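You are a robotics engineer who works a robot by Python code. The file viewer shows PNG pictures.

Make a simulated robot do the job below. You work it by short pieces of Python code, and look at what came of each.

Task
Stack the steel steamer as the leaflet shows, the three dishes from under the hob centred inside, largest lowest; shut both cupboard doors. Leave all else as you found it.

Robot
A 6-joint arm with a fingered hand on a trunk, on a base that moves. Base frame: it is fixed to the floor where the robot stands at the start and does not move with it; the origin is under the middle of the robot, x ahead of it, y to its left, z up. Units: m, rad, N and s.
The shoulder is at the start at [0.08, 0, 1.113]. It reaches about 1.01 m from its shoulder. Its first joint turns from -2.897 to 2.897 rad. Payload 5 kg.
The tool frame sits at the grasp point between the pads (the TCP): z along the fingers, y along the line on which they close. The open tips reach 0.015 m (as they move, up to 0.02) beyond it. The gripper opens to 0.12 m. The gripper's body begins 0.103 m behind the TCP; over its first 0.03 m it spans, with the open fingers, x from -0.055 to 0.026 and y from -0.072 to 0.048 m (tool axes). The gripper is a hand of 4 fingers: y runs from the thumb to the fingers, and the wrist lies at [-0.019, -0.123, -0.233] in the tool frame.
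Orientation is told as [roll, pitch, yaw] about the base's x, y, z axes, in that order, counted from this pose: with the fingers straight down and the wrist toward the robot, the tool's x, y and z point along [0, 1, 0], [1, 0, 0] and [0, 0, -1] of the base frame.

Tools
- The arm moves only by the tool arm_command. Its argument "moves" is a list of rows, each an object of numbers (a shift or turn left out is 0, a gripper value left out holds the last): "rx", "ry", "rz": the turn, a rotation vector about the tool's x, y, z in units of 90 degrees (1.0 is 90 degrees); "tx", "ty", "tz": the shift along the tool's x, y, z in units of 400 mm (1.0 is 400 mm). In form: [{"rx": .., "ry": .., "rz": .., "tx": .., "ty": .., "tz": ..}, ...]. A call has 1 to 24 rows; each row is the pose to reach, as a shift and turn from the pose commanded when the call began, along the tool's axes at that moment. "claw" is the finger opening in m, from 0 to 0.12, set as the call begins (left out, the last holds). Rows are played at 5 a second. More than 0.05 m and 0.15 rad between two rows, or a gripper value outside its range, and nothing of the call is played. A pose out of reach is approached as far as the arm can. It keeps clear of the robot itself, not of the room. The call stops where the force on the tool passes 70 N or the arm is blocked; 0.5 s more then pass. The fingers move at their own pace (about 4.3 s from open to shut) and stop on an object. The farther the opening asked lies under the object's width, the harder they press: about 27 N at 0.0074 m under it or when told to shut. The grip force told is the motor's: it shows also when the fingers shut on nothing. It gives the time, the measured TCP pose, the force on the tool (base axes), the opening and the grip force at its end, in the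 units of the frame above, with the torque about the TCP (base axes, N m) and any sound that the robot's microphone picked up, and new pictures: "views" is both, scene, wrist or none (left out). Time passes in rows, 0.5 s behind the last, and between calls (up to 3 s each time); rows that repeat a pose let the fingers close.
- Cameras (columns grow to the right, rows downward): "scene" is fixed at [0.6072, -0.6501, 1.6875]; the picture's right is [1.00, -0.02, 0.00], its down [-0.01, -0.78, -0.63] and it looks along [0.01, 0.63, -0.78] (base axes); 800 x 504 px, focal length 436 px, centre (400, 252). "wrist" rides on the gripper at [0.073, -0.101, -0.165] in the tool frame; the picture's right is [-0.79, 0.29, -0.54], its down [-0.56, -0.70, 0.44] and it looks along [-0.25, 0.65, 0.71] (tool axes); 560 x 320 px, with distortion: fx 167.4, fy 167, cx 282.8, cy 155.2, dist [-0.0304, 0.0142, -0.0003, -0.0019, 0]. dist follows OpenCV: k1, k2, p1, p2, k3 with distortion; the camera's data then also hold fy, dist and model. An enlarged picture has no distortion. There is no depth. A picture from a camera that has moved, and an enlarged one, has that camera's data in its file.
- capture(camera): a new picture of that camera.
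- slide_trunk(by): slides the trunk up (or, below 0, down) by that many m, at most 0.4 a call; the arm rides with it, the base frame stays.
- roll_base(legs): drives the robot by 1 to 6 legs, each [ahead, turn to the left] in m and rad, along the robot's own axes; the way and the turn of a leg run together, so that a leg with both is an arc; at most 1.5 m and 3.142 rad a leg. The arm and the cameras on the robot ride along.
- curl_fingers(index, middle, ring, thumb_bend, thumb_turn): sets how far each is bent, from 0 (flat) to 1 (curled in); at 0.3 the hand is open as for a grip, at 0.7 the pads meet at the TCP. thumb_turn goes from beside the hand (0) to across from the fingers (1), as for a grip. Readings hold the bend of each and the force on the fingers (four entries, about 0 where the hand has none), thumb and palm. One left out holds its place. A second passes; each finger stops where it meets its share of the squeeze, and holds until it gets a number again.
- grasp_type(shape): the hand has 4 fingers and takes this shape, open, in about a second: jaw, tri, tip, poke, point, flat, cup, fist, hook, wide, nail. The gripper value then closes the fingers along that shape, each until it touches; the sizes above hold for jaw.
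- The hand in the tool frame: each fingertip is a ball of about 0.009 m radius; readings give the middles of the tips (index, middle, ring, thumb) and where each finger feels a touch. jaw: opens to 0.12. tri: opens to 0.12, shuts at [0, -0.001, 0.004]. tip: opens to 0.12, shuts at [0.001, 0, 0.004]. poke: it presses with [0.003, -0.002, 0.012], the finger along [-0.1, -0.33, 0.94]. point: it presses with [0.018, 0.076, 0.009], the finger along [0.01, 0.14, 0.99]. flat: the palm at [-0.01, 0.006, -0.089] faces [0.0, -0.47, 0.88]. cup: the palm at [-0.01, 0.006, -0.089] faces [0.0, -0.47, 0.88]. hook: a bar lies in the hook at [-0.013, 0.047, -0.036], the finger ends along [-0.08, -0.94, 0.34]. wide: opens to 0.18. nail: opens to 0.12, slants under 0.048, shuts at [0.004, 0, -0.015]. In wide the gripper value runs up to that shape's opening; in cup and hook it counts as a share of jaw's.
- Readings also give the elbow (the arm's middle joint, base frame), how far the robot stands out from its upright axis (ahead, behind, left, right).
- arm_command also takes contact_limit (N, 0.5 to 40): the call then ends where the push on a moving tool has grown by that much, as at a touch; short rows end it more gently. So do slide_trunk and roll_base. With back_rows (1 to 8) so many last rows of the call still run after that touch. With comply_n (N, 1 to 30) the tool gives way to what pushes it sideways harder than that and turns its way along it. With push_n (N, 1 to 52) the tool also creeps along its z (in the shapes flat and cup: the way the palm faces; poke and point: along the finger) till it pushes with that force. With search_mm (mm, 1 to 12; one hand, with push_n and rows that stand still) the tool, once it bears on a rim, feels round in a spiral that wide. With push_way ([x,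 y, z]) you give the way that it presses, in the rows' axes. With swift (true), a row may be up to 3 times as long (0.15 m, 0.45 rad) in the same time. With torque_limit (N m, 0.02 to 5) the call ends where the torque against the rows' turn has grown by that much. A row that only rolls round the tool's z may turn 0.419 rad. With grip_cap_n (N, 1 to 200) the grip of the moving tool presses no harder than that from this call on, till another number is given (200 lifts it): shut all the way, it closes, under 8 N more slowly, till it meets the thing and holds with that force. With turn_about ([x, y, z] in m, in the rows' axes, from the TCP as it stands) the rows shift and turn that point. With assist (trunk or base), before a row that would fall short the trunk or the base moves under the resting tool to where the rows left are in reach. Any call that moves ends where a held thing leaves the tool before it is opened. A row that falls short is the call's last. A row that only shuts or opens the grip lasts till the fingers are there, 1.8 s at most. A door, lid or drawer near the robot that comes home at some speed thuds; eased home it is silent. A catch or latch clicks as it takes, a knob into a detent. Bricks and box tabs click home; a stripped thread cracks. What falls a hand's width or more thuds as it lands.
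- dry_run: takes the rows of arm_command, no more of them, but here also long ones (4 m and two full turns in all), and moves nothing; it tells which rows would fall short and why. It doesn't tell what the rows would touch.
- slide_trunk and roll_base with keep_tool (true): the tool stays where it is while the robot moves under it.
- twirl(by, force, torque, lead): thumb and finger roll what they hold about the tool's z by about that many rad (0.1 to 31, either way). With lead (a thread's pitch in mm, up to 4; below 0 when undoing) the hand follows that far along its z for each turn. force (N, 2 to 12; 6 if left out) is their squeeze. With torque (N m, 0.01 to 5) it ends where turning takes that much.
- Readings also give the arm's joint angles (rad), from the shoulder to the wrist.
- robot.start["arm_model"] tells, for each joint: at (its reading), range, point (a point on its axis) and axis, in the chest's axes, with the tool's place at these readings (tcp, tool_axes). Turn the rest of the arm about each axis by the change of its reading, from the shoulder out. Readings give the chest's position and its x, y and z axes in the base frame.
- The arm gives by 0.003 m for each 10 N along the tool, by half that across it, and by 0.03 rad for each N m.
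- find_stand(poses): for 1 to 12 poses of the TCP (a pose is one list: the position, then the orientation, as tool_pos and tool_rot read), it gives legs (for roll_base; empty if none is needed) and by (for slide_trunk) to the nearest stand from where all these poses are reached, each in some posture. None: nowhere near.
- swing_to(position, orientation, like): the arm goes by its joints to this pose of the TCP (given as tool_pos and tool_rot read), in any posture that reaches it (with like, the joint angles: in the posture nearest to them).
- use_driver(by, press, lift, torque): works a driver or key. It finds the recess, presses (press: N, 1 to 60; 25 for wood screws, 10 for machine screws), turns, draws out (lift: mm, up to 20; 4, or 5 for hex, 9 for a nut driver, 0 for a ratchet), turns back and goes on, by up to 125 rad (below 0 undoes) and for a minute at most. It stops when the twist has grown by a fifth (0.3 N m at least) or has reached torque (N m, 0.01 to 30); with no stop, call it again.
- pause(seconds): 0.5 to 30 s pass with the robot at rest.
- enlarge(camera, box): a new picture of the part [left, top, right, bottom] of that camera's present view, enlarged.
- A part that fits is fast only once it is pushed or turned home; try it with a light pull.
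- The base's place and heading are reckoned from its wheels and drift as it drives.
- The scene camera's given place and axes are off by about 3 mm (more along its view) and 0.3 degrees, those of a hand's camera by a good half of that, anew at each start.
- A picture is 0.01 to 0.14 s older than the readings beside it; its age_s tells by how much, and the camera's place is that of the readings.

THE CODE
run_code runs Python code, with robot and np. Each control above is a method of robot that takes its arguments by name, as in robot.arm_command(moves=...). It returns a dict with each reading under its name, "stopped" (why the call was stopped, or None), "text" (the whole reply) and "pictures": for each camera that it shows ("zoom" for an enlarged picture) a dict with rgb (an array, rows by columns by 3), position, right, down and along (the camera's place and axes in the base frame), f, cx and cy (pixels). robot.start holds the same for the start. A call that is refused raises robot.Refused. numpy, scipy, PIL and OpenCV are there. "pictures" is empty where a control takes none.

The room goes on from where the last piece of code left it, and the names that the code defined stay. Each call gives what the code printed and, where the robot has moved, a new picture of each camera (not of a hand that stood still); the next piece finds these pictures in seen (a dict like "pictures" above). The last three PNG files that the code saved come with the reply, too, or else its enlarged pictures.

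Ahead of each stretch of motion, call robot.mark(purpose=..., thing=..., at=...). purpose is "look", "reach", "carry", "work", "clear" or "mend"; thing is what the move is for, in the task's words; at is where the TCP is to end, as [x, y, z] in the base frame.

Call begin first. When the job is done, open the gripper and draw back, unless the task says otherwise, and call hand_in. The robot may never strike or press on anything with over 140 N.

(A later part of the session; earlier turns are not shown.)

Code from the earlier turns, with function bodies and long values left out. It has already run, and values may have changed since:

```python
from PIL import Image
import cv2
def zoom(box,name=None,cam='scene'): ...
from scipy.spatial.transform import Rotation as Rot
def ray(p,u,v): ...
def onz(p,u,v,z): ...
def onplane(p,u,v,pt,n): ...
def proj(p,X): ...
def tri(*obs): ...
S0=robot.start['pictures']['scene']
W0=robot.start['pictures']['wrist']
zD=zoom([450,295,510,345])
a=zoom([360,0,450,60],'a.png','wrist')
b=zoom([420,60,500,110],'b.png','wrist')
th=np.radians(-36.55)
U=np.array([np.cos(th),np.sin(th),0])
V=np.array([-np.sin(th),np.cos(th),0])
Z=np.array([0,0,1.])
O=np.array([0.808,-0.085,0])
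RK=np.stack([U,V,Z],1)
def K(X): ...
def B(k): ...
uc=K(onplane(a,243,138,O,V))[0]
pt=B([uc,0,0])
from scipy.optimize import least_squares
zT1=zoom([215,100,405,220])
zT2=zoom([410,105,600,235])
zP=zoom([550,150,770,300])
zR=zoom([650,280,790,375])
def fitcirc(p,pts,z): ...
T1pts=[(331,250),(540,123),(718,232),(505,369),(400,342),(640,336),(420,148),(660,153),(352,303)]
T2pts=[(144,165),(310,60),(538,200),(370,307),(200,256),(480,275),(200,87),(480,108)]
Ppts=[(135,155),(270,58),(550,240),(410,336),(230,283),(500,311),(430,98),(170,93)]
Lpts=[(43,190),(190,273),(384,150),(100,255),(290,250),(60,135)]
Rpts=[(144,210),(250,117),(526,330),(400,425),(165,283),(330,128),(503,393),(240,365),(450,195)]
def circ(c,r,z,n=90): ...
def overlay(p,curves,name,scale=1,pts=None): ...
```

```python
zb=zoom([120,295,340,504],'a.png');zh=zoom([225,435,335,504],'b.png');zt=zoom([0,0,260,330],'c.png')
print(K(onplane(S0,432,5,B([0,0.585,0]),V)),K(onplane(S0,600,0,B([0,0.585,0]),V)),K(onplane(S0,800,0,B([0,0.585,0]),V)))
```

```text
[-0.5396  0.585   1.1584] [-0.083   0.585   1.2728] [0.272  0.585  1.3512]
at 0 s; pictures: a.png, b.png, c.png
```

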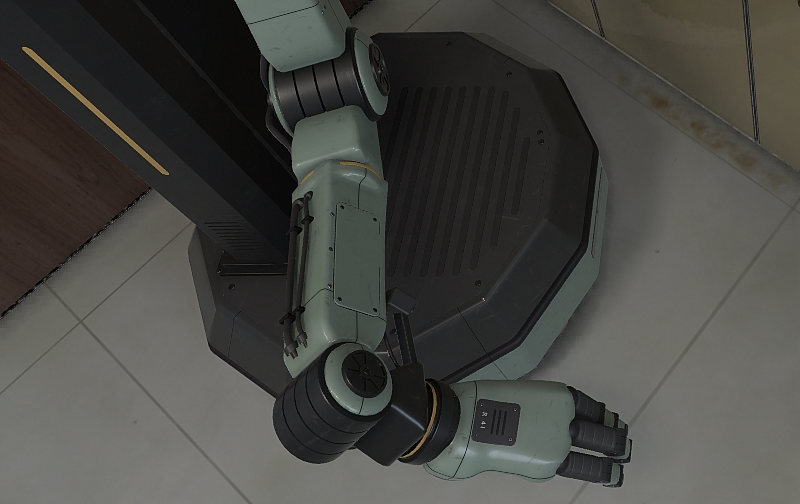

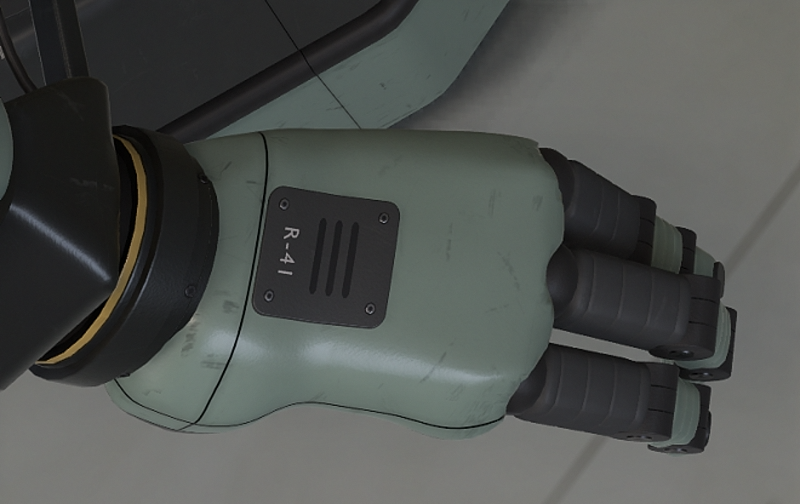

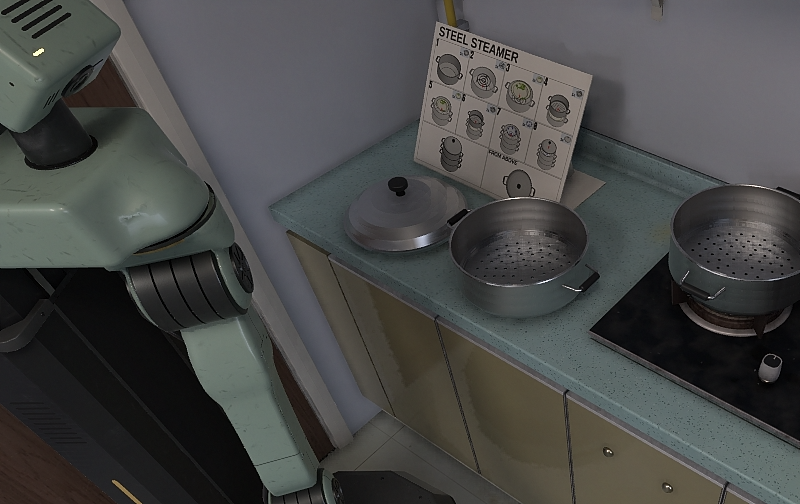

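```python
for z in (0.15,0.2,0.25):
    print(z,[tuple(np.round(onz(zb,*q,z)[:2],3)) for q in [(375,32),(486,33),(560,72),(602,155),(592,250),(525,345),(208,345),(188,250),(608,180),(598,275),(535,368)]])
AM=robot.start['arm_model']
q0=np.array(AM['at']);AP=np.array(AM['point']);AX=np.array(AM['axis']);RNG=np.array(AM['range'])
JI=[0,1,3,4,5,6]
for i in JI: AX[i]/=np.linalg.norm(AX[i])
TA=np.array(AM['tool_axes']).T
R0=np.array([[0,1,0],[1,0,0],[0,0,-1.]]).T
def rodr(a,t):
    Kx=np.array([[0,-a[2],a[1]],[a[2],0,-a[0]],[-a[1],a[0],0]])
    return np.eye(3)+np.sin(t)*Kx+(1-np.cos(t))*Kx@Kx
def fk(q):
    R=np.eye(3);t=np.zeros(3);pts=[];axs=[]
    for i in JI:
        pts.append(R@AP[i]+t);axs.append(R@AX[i])
        Ri=rodr(AX[i],q[i]-q0[i]);ti=AP[i]-Ri@AP[i]
        t=R@ti+t;R=R@Ri
    return R@np.array(AM['tcp'])+t,R@TA,np.array(pts),np.array(axs)
p,R,pts,axs=fk(np.zeros(7));print(p,R,pts,axs,sep='\n')
def toolR(rot): return Rot.from_euler('xyz',rot).as_matrix()@R0
def toolrot(R): return Rot.from_matrix(R@R0.T).as_euler('xyz')
Rt=toolR(robot.start['tool_rot']);pt0=np.array(robot.start['tool_pos'])
# finger joints in the tool frame (planes x=const)
for nm,q,x in [('ring pip side',(637,437),-0.046),('ring dip side',(677,451),-0.046),('mid pip side',(680,353),-0.024),('mid dip side',(702,376),-0.024),('ring knuckle side',(505,412),-0.046)]:
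    print(nm,(onplane(zh,*q,pt0+Rt[:,0]*x,Rt[:,0])-pt0)@Rt)
wh=zoom([235,90,400,280],'a.png','wrist')
```

```text
0.15 [(np.float64(-0.12), np.float64(0.315)), (np.float64(0.07), np.float64(0.31)), (np.float64(0.206), np.float64(0.232)), (np.float64(0.292), np.float64(0.083)), (np.float64(0.294), np.float64(-0.068)), (np.float64(0.215), np.float64(-0.202)), (np.float64(-0.228), np.float64(-0.194)), (np.float64(-0.305), np.float64(-0.058)), (np.float64(0.306), np.float64(0.041)), (np.float64(0.307), np.float64(-0.106)), (np.float64(0.234), np.float64(-0.233))]
0.2 [(np.float64(-0.096), np.float64(0.284)), (np.float64(0.088), np.float64(0.279)), (np.float64(0.22), np.float64(0.204)), (np.float64(0.303), np.float64(0.059)), (np.float64(0.304), np.float64(-0.087)), (np.float64(0.228), np.float64(-0.216)), (np.float64(-0.201), np.float64(-0.209)), (np.float64(-0.275), np.float64(-0.078)), (np.float64(0.316), np.float64(0.019)), (np.float64(0.317), np.float64(-0.123)), (np.float64(0.246), np.float64(-0.246))]
0.25 [(np.float64(-0.073), np.float64(0.253)), (np.float64(0.105), np.float64(0.248)), (np.float64(0.233), np.float64(0.175)), (np.float64(0.313), np.float64(0.035)), (np.float64(0.314), np.float64(-0.106)), (np.float64(0.241), np.float64(-0.231)), (np.float64(-0.174), np.float64(-0.224)), (np.float64(-0.245), np.float64(-0.097)), (np.float64(0.326), np.float64(-0.004)), (np.float64(0.326), np.float64(-0.141)), (np.float64(0.258), np.float64(-0.26))]
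[ 0.0379  0.0195 -1.007 ]
[[-0.0002  0.7987 -0.6017]
 [ 1.      0.0001 -0.0002]
 [-0.0001 -0.6017 -0.7987]]
[[ 0.08    0.0001  0.1051]
 [ 0.08    0.0001  0.0001]
 [ 0.1187  0.0001 -0.407 ]
 [ 0.08    0.     -0.5158]
 [ 0.0799 -0.     -0.7469]
 [ 0.0799 -0.     -0.8169]]
[[ 0.     -0.0001 -1.    ]
 [ 0.0001 -1.      0.0001]
 [ 0.0001 -1.      0.0001]
 [-0.     -0.0002 -1.    ]
 [ 0.0002 -1.      0.0001]
 [ 0.0001 -0.0001 -1.    ]]
ring pip side [-0.046   0.0658 -0.0513]
ring dip side [-0.046   0.0747 -0.0285]
mid pip side [-0.024   0.0774 -0.0563]
mid dip side [-0.024   0.0796 -0.0229]
ring knuckle side [-0.046   0.033  -0.0916]
at 0 s; pictures: a.png
```

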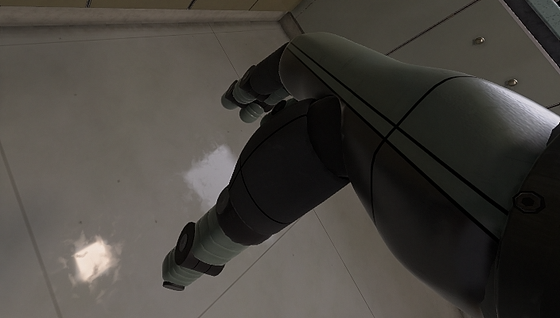

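```python
def topdown(p,z,ur,vr,res):
    us=np.arange(ur[0],ur[1],res);vs=np.arange(vr[1],vr[0],-res)
    G=np.stack(np.meshgrid(us,vs),-1).reshape(-1,2);X=B(np.c_[G,np.full(len(G),z)])
    q=proj(p,X);dd=(X-p['position']);ok=(dd@p['along'])>0.3*np.linalg.norm(dd,axis=1)
    q[~ok]=-10
    m=q.reshape(len(vs),len(us),2).astype(np.float32)-0.5
    return cv2.remap(np.ascontiguousarray(p['rgb']),m[...,0],m[...,1],cv2.INTER_LINEAR)
def grid(im,ur,vr,res,step):
    im=im.copy()
    for u in np.arange(np.ceil(ur[0]/step)*step,ur[1],step):
        x=int(round((u-ur[0])/res));ov=im.copy();cv2.line(ov,(x,0),(x,im.shape[0]),(255,255,0),1);im=cv2.addWeighted(ov,.3,im,.7,0);cv2.putText(im,'%.2f'%u,(x+2,12),0,.35,(255,255,0))
    for v in np.arange(np.ceil(vr[0]/step)*step,vr[1],step):
        y=int(round((vr[1]-v)/res));ov=im.copy();cv2.line(ov,(0,y),(im.shape[1],y),(255,255,0),1);im=cv2.addWeighted(ov,.3,im,.7,0);cv2.putText(im,'%.2f'%v,(2,y-2),0,.35,(255,255,0))
    return im
ur=(-1.3,1.3);vr=(-2,0.2)
Image.fromarray(grid(topdown(S0,0,ur,vr,0.003),ur,vr,0.003,0.2)).save('a.png')
Image.fromarray(grid(topdown(W0,0,ur,vr,0.003),ur,vr,0.003,0.2)).save('b.png')
```

```text
at 0 s; pictures: a.png, b.png
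```

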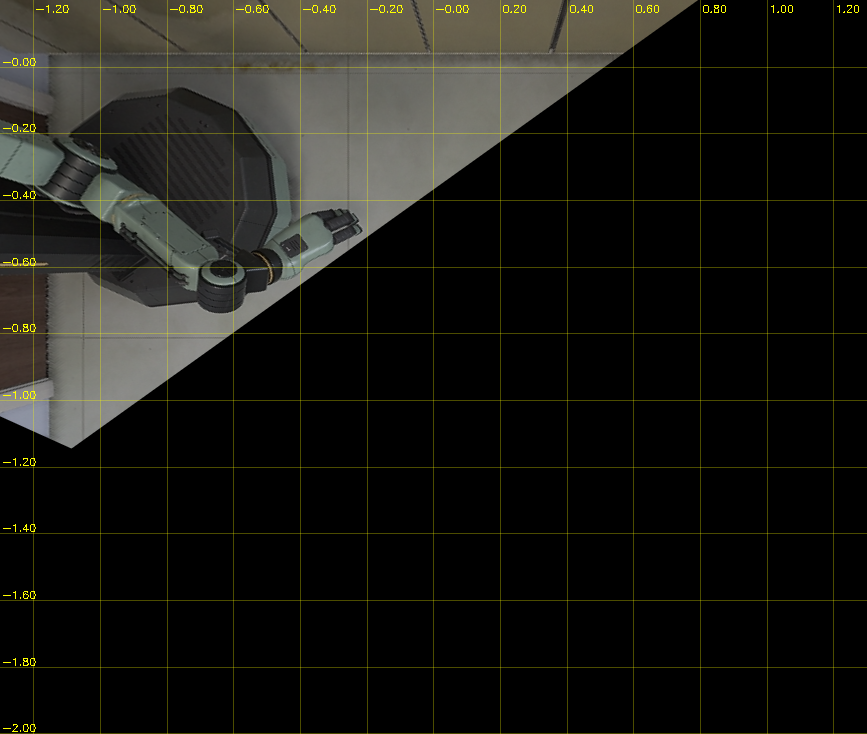

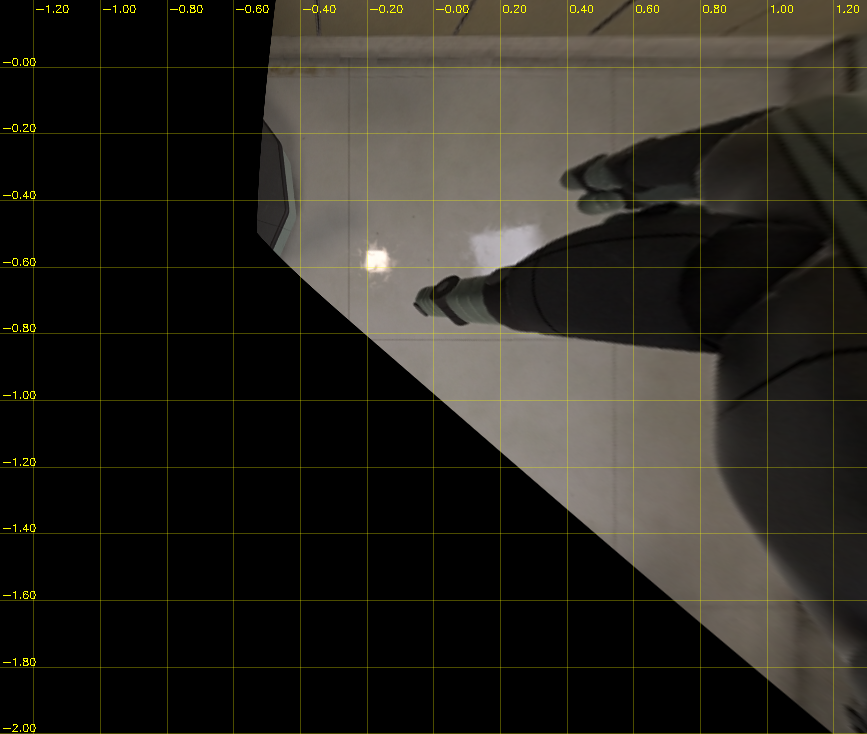

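```python
for nm,p,h,zs in [('T1',zT1,[(357,178),(720,357)],(0.85,0.86,0.87)),('T2',zT2,[(207,333),(445,82)],(0.93,0.94,0.95)),('P',zP,[(245,359),(392,75)],(0.95,0.96,0.97))]:
    for z in zs:
        A_,B_=[K(onz(p,*q,z)) for q in h];d=B_-A_
        print(nm,z,(A_+B_)/2,np.linalg.norm(d)/2,np.degrees(np.arctan2(d[1],d[0])))
a=zoom([385,5,415,30],None,'wrist')
Image.fromarray(np.clip(a['rgb']*3.0,0,255).astype(np.uint8)).save('a.png')
# IK (chest frame)
p_,Rz0,pts0,_=fk(np.zeros(7));WT=(pts0[4]-p_)@Rz0;print(WT)
L1=np.hypot(0.0387,0.4071);a1=np.arctan2(0.0387,0.4071);L2=np.hypot(0.0388,0.3399);a2=np.arctan2(0.0388,0.3399)
def wrap(a): return (a+np.pi)%(2*np.pi)-np.pi
def ik(p,R):
    w=p+R@WT-np.array([0.08,0,0]);out=[]
    d=np.linalg.norm(w)
    if d>L1+L2 or d<0.1: return out
    bend=np.pi-np.arccos((L1**2+L2**2-d*d)/(2*L1*L2));al=np.arccos((L1**2+d*d-L2**2)/(2*L1*d))
    for s in (1,-1):
        q1=wrap(-np.arctan2(s*w[1],s*w[0]));r=s*np.hypot(w[0],w[1])
        q2=np.arctan2(r,-w[2])-al-a1;q4=bend+a1+a2
        Ra=rodr([0,0,-1],q1)@rodr([0,-1,0],q2+q4)
        M=Ra.T@R@Rz0.T
        e=Rot.from_matrix(M).as_euler('ZYZ')
        for q5,q6,q7 in [(-e[0],-e[1],-e[2]),(wrap(-e[0]+np.pi),e[1],wrap(-e[2]+np.pi))]:
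            out.append(np.array([q1,q2,0,q4,q5,q6,q7]))
    return out
def inlim(q,m=0.0): return all(RNG[i,0]+m<=q[i]<=RNG[i,1]-m for i in JI)
for q in ik(np.array(AM['tcp']),TA): print(q,inlim(q))
# column
for q in [(222,262),(290,262),(195,225)]: print(onz(zb,*q,0.18))
```

```text
T1 0.85 [-0.5644  0.1575  0.85  ] 0.1682229648994967 -0.02664271539901138
T1 0.86 [-0.5556  0.1488  0.86  ] 0.16621433248278622 -0.02664271539898606
T1 0.87 [-0.5468  0.1401  0.87  ] 0.16420570006607588 -0.02664271539899399
T2 0.93 [-0.1846  0.343   0.93  ] 0.17125121316378472 89.41947175220955
T2 0.94 [-0.1798  0.3309  0.94  ] 0.168990471075814 89.41947175220953
T2 0.95 [-0.1751  0.3188  0.95  ] 0.1667297289878433 89.41947175220955
P 0.95 [0.2097 0.3436 0.95  ] 0.17037360576691157 90.03101652712532
P 0.96 [0.2092 0.3312 0.96  ] 0.16806345518024152 90.03101652712535
P 0.97 [0.2088 0.3187 0.97  ] 0.1657533045935716 90.03101652712532
[-0.0195 -0.1229 -0.233 ]
[ 1.241   0.1836  0.      1.6599  0.6055 -1.5973 -1.1467] True
[ 1.241   0.1836  0.      1.6599 -2.5361  1.5973  1.9949] True
[-1.9006 -1.667   0.      1.6599 -1.2482 -0.6434 -3.1316] False
[-1.9006 -1.667   0.      1.6599  1.8934  0.6434  0.01  ] False
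[-0.2314 -0.0885  0.18  ]
[-0.1334 -0.0901  0.18  ]
[-0.2897 -0.0326  0.18  ]
at 0 s; pictures: a.png
```

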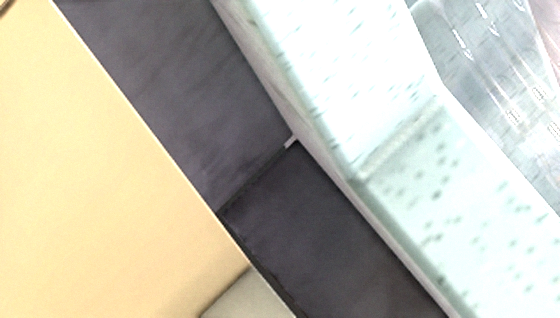

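```python
print('rail corner',[K(onplane(a,298,138,B([0,r,0]),V)) for r in (0.03,0.04,0.05,0.06)])
def simlegs(s,legs):
    x,y,h=s
    for l,t in legs:
        if abs(t)<1e-6: x+=l*np.cos(h);y+=l*np.sin(h)
        else: r=l/t;x+=r*(np.sin(h+t)-np.sin(h));y-=r*(np.cos(h+t)-np.cos(h));h+=t
    return np.array([x,y,h])
st=robot.start
def basek(r):
    x,y,h=r['robot x, y, heading'];k=K([x,y,0]);return np.array([k[0],k[1],h-th])
s0=basek(st);goal=np.array([0,-0.58,np.pi/2])
mk=lambda x:[[0.08*abs(x[0]),x[0]],[x[1],0],[0.06*abs(x[2]),x[2]]]
sol=least_squares(lambda x:simlegs(s0,mk(x))-goal,[-0.9,0.6,1.8]);legs=[[float(a_),float(b_)] for a_,b_ in mk(sol.x)];print(s0,legs)
Rg=Rot.from_euler('z',goal[2]).as_matrix()
robot.mark(purpose='reach',thing='cupboard doors under the hob',at=B(np.array([0,-0.58,0])+Rg@pt0).tolist())
st=robot.roll_base(legs=legs);print(st['text']);print(basek(st))
```

```text
rail corner [array([1.0273, 0.03  , 0.757 ]), array([1.0508, 0.04  , 0.7579]), array([1.0744, 0.05  , 0.7589]), array([1.0979, 0.06  , 0.7598])]
[-0.6998 -0.4122  0.6349] [[0.08340951628642077, -1.0426189535802595], [0.5848075301947021, 0.0], [0.11870984632627371, 1.9784974387712286]]
clock: 12.2
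tool_pos: [1.0086, -0.5374, 0.5398]
tool_rot: [-0.003, 0.002, 0.873]
contact_force: [-0.8, 0.9, 0.9]
torque: [-0.01, -0.01, 0.01]
finger_gap: 0.1195
gripper_force: 0.2
shape: jaw
bend: [0.3, 0.3, 0.3, 0.3, 0.97]
finger forces: [0.0, 0.0, 0.0, 0.1, 0.0, 0.1]
fingertips: [[0.0084, 0.068, 0.0039], [-0.0147, 0.0692, 0.0052], [-0.0362, 0.0689, 0.0004], [-0.0002, -0.0699, 0.0024]]
joint angles: [1.239, 0.183, 0.0, 1.66, 0.604, -1.597, -1.147]
elbow: [0.6302, -0.5233, 0.7208]
trunk travel left (down, up): [-0.392, 0.448]
robot x, y, heading: [0.4739, -0.5408, 0.874]
stands out: [0.441, 0.296, 0.338, 0.477]
chest position: [0.4736, -0.5433, 1.1139]
chest axes: [[0.6417, 0.767, -0.0004], [-0.767, 0.6417, 0.0001], [0.0003, 0.0003, 1.0]]
[ 0.003  -0.5651  1.5119]
at 12 s; pictures: scene, wrist
```

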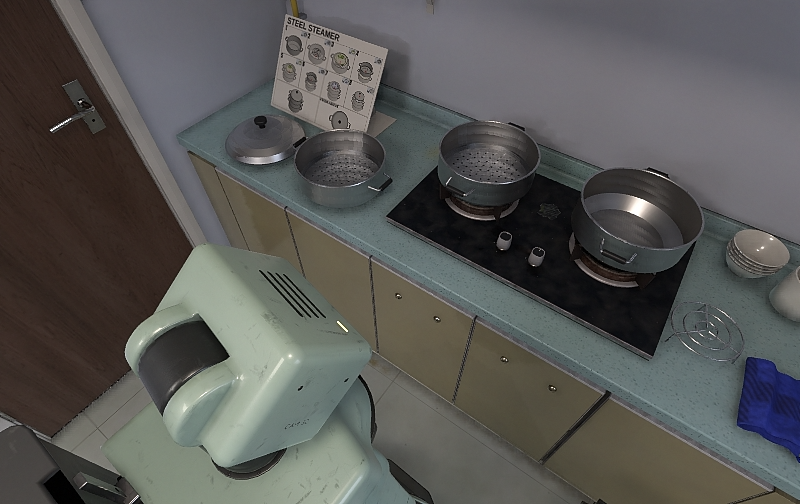

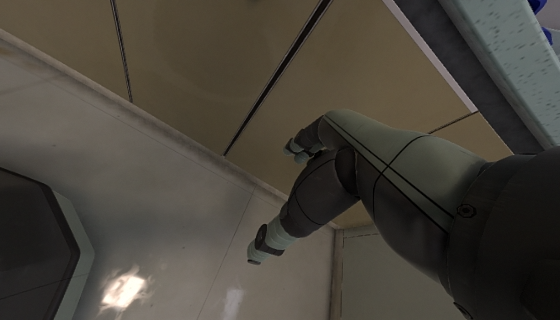

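```python
W1=seen['wrist']
def kitchen_lines():
    L=[]
    for z,v in ((0.11,0),(0.72,0),(0.76,-0.015),(0.80,-0.015)): L.append(B(np.c_[np.linspace(-0.7,0.9,60),np.full(60,v),np.full(60,z)]))
    for u in (-0.34,0,0.34,0.68): L.append(B(np.c_[np.full(30,u),np.zeros(30),np.linspace(0.11,0.72,30)]))
    return L
overlay(W1,kitchen_lines(),'a.png',2)
w1=zoom([105,85,161,117],None,'wrist');w2=zoom([197,138,253,170],None,'wrist');w3=zoom([450,92,506,124],None,'wrist');w4=zoom([295,0,351,32],None,'wrist')
def tile(ps,name,gain=1.5,n=2):
    ims=[np.clip(p['rgb']*float(gain),0,255).astype(np.uint8) for p in ps]
    while len(ims)%n: ims.append(np.zeros_like(ims[0]))
    h=max(i.shape[0] for i in ims);w=max(i.shape[1] for i in ims)
    ims=[np.pad(i,((0,h-i.shape[0]),(0,w-i.shape[1]),(0,0))) for i in ims]
    Image.fromarray(np.vstack([np.hstack(ims[i:i+n]) for i in range(0,len(ims),n)])).save(name);print('tile',w,h)
tile([w1,w2,w3,w4],'b.png')
```

```text
code13:27: RuntimeWarning: invalid value encountered in cast
  cv2.polylines(im,[np.round(q*16).astype(np.int32)],False,cols[i%6],1,cv2.LINE_AA,4)
tile 560 318
at 12 s; pictures: a.png, b.png
```

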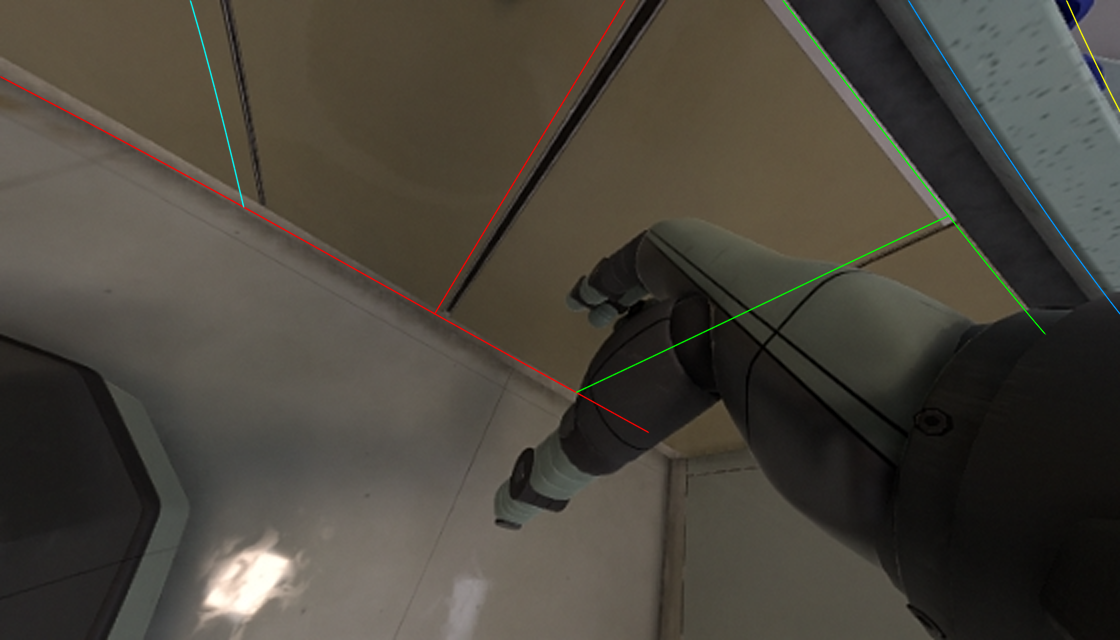

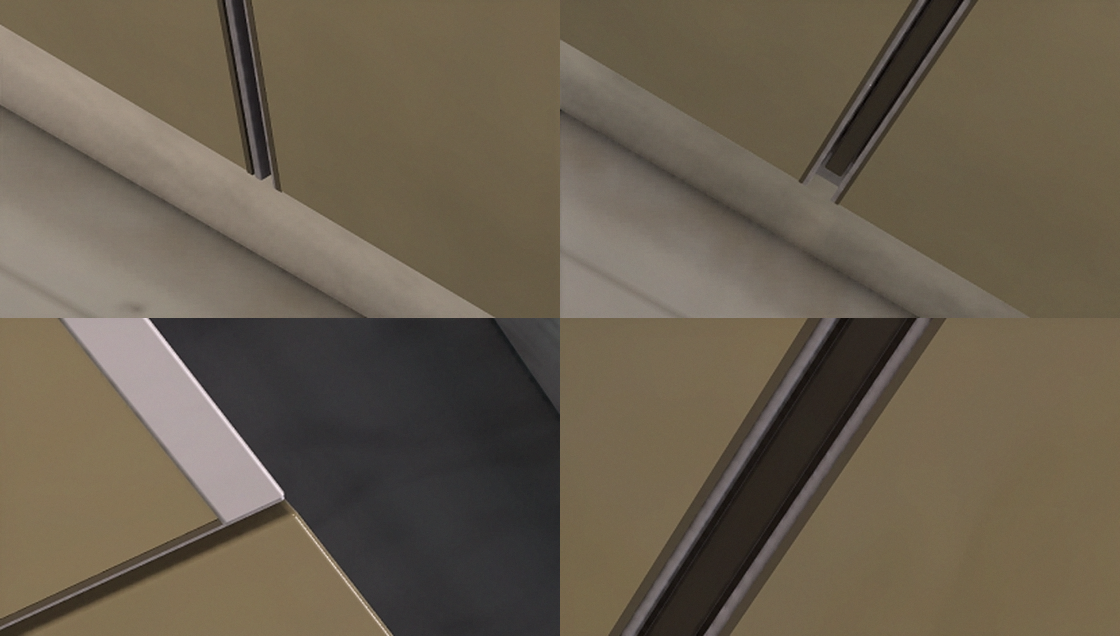

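```python
O_s=O.copy();th_s=th;RK_s=RK.copy()
def Rz(a): return Rot.from_euler('z',a).as_matrix()
def setframe(o,t):
    global O,th,RK,U,V
    O=np.array([o[0],o[1],0.]);th=t;RK=Rz(t);U=RK[:,0];V=RK[:,1]
def kp(p):
    sc=np.linalg.norm(np.array(p['position'])-S0['position'])<1e-3
    o,R=(O_s,RK_s) if sc else (O,RK)
    q=dict(p);q['position']=(np.array(p['position'])-o)@R
    for k in('right','down','along'): q[k]=np.array(p[k])@R
    q['raw']=p
    return q
def linedist(o,d,p0,e):
    n=np.cross(d,e);return (p0-o)@n/np.linalg.norm(n)
def res(x):
    o0=np.array([x[0],x[1],0]);R=Rz(x[2]);zb_,zt_,u3=x[3:6];r=[]
    def rk(p,u,v):
        o,d=ray(p,u,v);return (o-o0)@R,d@R
    for p,q,X in [(w1,(264,182),(0,0,zb_)),(w2,(258,192),(0.341,0,zb_)),(w3,(285,177),(u3,0,zt_))]:
        o,d=rk(p,*q);r+=list(np.cross(np.array(X)-o,d))
    for p,q,X,e in [(w4,(315,0),(0.341,0,0),Z),(W1,(391,0),(0,0,zt_),(1,0,0)),(W1,(0,28),(0,0,zb_),(1,0,0))]:
        o,d=rk(p,*q);r.append(linedist(o,d,np.array(X),np.array(e)))
    r+=[(zb_-0.11)*0.3,(zt_-0.72)*0.5,(u3-0.68)*0.1]
    return np.array(r)
s=least_squares(res,[O_s[0],O_s[1],th_s,0.11,0.72,0.68]);print(s.x,np.degrees(s.x[2]),s.fun)
setframe(s.x[:2],s.x[2]);print(basek(st),np.degrees(basek(st)[2]))
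k1=kp(W1)
for z in (0.758,0.76,0.762): print('rail/ctr junction',onz(k1,437,0,z),onz(kp(w3),495,0,z),'front',onz(k1,452,0,z))
for z in (0.08,0.12,0.16):
    print(z,[np.linalg.norm(onz(k1,*q,z)[:2]-basek(st)[:2]) for q in [(95,252),(70,200),(80,252),(50,186)]])
```

```text
[ 0.8324 -0.0808 -0.6651  0.1111  0.721   0.6722] -38.10616251965084 [-0.0003  0.0001  0.0003  0.0001 -0.0007 -0.0004  0.0008 -0.0008  0.0001  0.0005 -0.0009  0.0002  0.0003  0.0005 -0.0008]
[ 0.0018 -0.5832  1.5391] 88.1826738140848
rail/ctr junction [0.4747 0.0417 0.758 ] [0.6842 0.0326 0.758 ] front [ 0.4656 -0.0255  0.758 ]
rail/ctr junction [0.4797 0.0569 0.76  ] [0.6974 0.0474 0.76  ] front [ 0.4703 -0.013   0.76  ]
rail/ctr junction [0.4848 0.072  0.762 ] [0.7105 0.0622 0.762 ] front [ 0.475  -0.0004  0.762 ]
0.08 [np.float64(0.2997395487176581), np.float64(0.29647061740438146), np.float64(0.2781129672100412), np.float64(0.29610394393252715)]
0.12 [np.float64(0.3068107219808853), np.float64(0.2992331629879774), np.float64(0.2864132535743256), np.float64(0.2959980293092529)]
0.16 [np.float64(0.3139309552898465), np.float64(0.3028111899175565), np.float64(0.29479460738104085), np.float64(0.297145742129282)]
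at 12 s; pictures: none, as the robot has not moved
```

```python
def tp(p,r):
    R=toolR(r['tool_rot']);q=dict(p);q['position']=(np.array(p['position'])-r['tool_pos'])@R
    for k in('right','down','along'): q[k]=np.array(p[k])@R
    return q
f1=tp(zoom([265,105,375,170],None,'wrist'),st);f2=tp(zoom([200,140,430,272],None,'wrist'),st)
for f in(f1,f2): f['rgb']=np.clip(f['rgb']*2.2,0,255).astype(np.uint8)
ft=np.array(st['fingertips'])
mod=np.array([[0.008,0.039,-0.085],[0.008,0.065,-0.048],[0.008,0.0715,-0.024],ft[0]])
overlay(f1,[mod],'a.png',2,np.vstack([ft,mod]));overlay(f2,[],'b.png',2,ft)
overlay(tp(zh,robot.start),[mod,mod+[-0.022,0.002,0.002],mod+[-0.044,0,-0.002]],'c.png',1,ft)
```

```text
at 12 s; pictures: a.png, b.png, c.png
```

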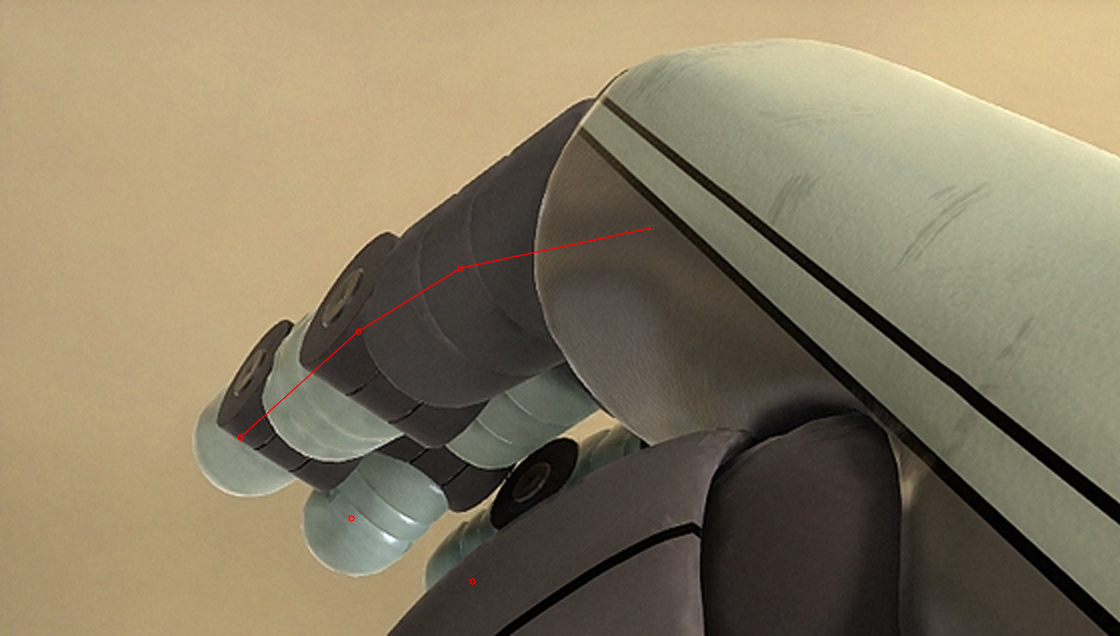

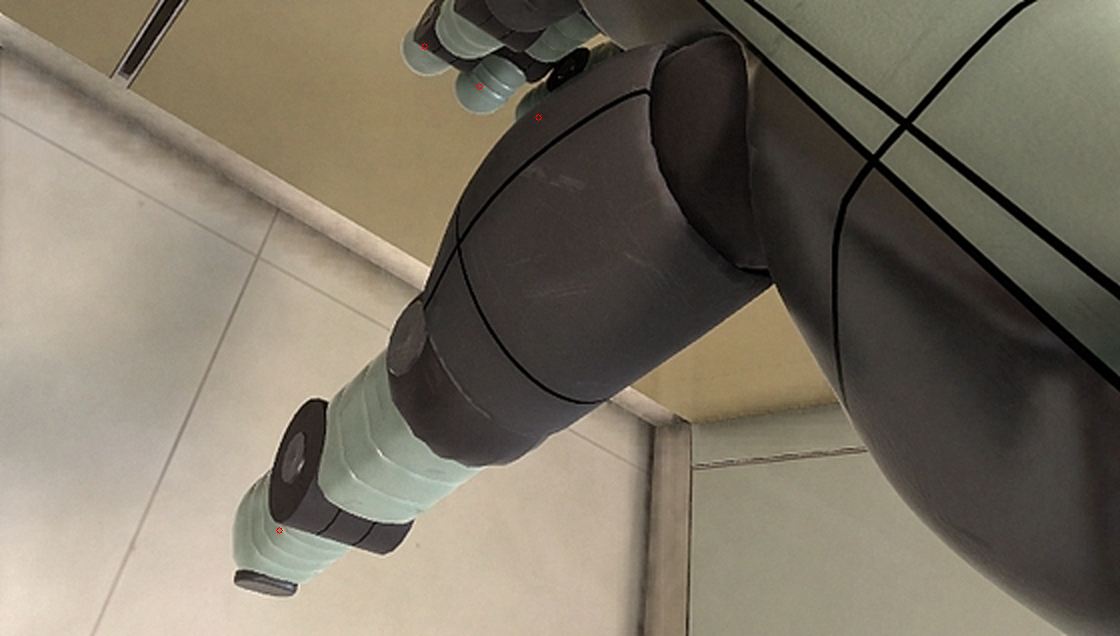

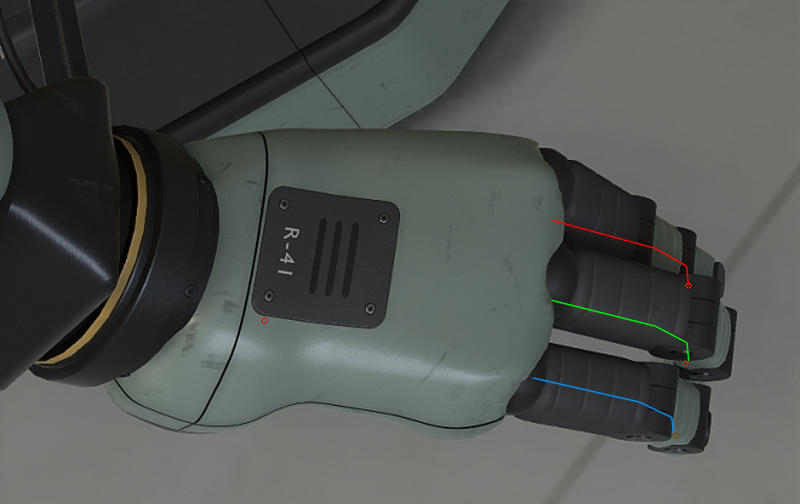

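```python
for nm,f,q in [('pip',f1,(171,149)),('dip',f1,(124,186.5)),('th ip',f2,(146.5,229)),('th mcp',f2,(204,168))]:
    print(nm,[onplane(f,*q,[x,0,0],np.array([1.,0,0])) for x in (0.010,0.014,0.018,0.021,0.024)])
print('ring dip',[onplane(f1,266,241,[x,0,0],np.array([1.,0,0])) for x in (-0.028,-0.026,-0.024)])
zht=tp(zh,robot.start)
for nm,q in [('ring pip side',(637,437)),('ring dip side',(677,451)),('mid pip side',(680,353)),('mid dip side',(702,376))]:
    print(nm,[onz(zht,*q,z) for z in (-0.05,-0.04,-0.03,-0.02,-0.01)])
```

```text
pip [array([ 0.01  ,  0.0813, -0.0191]), array([ 0.014 ,  0.0695, -0.0286]), array([ 0.018 ,  0.0577, -0.0381]), array([ 0.021 ,  0.0488, -0.0452]), array([ 0.024 ,  0.0399, -0.0524])]
dip [array([0.01 , 0.084, 0.007]), array([ 0.014 ,  0.072 , -0.0042]), array([ 0.018 ,  0.06  , -0.0154]), array([ 0.021 ,  0.051 , -0.0238]), array([ 0.024 ,  0.042 , -0.0322])]
th ip [array([ 0.01  , -0.0617, -0.0162]), array([ 0.014 , -0.0643, -0.0259]), array([ 0.018 , -0.0669, -0.0356]), array([ 0.021 , -0.0688, -0.0428]), array([ 0.024 , -0.0708, -0.0501])]
th mcp [array([ 0.01  , -0.0433, -0.0466]), array([ 0.014 , -0.0471, -0.0543]), array([ 0.018 , -0.0509, -0.0621]), array([ 0.021 , -0.0537, -0.0679]), array([ 0.024 , -0.0566, -0.0737])]
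ring dip [array([-0.028 ,  0.0708, -0.0218]), array([-0.026 ,  0.0673, -0.0247]), array([-0.024 ,  0.0639, -0.0275])]
ring pip side [array([-0.0458,  0.0655, -0.05  ]), array([-0.044 ,  0.0638, -0.04  ]), array([-0.0422,  0.062 , -0.03  ]), array([-0.0404,  0.0603, -0.02  ]), array([-0.0386,  0.0585, -0.01  ])]
ring dip side [array([-0.0498,  0.0782, -0.05  ]), array([-0.048 ,  0.0766, -0.04  ]), array([-0.0463,  0.0749, -0.03  ]), array([-0.0445,  0.0733, -0.02  ]), array([-0.0427,  0.0716, -0.01  ])]
mid pip side [array([-0.0227,  0.0764, -0.05  ]), array([-0.0207,  0.0747, -0.04  ]), array([-0.0187,  0.0731, -0.03  ]), array([-0.0167,  0.0714, -0.02  ]), array([-0.0147,  0.0697, -0.01  ])]
mid dip side [array([-0.0293,  0.0839, -0.05  ]), array([-0.0273,  0.0823, -0.04  ]), array([-0.0254,  0.0807, -0.03  ]), array([-0.0234,  0.0791, -0.02  ]), array([-0.0215,  0.0775, -0.01  ])]
at 12 s; pictures: none, as the robot has not moved
```

```python
robot.mark(purpose='reach',thing='left cupboard door',at=B([-0.07,-0.04,0.70]).tolist())
st=robot.grasp_type(shape='hook');print(st['text'])
f1=tp(zoom([245,100,385,190],None,'wrist'),st);f2=tp(zoom([150,100,430,272],None,'wrist'),st)
for f in(f1,f2): f['rgb']=np.clip(f['rgb']*2.2,0,255).astype(np.uint8)
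ft=np.array(st['fingertips'])
overlay(f1,[],'a.png',2,ft);overlay(f2,[],'b.png',2,ft)
```

```text
clock: 13.8
tool_pos: [1.0091, -0.5362, 0.5401]
tool_rot: [-0.001, 0.0, 0.873]
contact_force: [-0.2, 0.7, 0.4]
torque: [-0.02, -0.02, 0.0]
finger_gap: 0.0397
gripper_force: 0.0
shape: hook
bend: [0.58, 0.5, 0.54, 0.78, 0.17]
finger forces: [0.0, 0.1, 0.0, 0.0, 0.0, 0.1]
fingertips: [[0.0107, 0.0403, -0.0194], [-0.0124, 0.0456, -0.0114], [-0.0365, 0.0405, -0.0153], [0.059, 0.0578, -0.051]]
joint angles: [1.241, 0.183, 0.0, 1.66, 0.606, -1.597, -1.147]
elbow: [0.6302, -0.5233, 0.7208]
trunk travel left (down, up): [-0.392, 0.448]
robot x, y, heading: [0.4738, -0.5409, 0.873]
stands out: [0.444, 0.296, 0.338, 0.477]
chest position: [0.4733, -0.5438, 1.1139]
chest axes: [[0.6423, 0.7665, 0.0], [-0.7665, 0.6423, 0.0001], [0.0001, -0.0001, 1.0]]
at 14 s; pictures: scene, wrist, a.png, b.png
```

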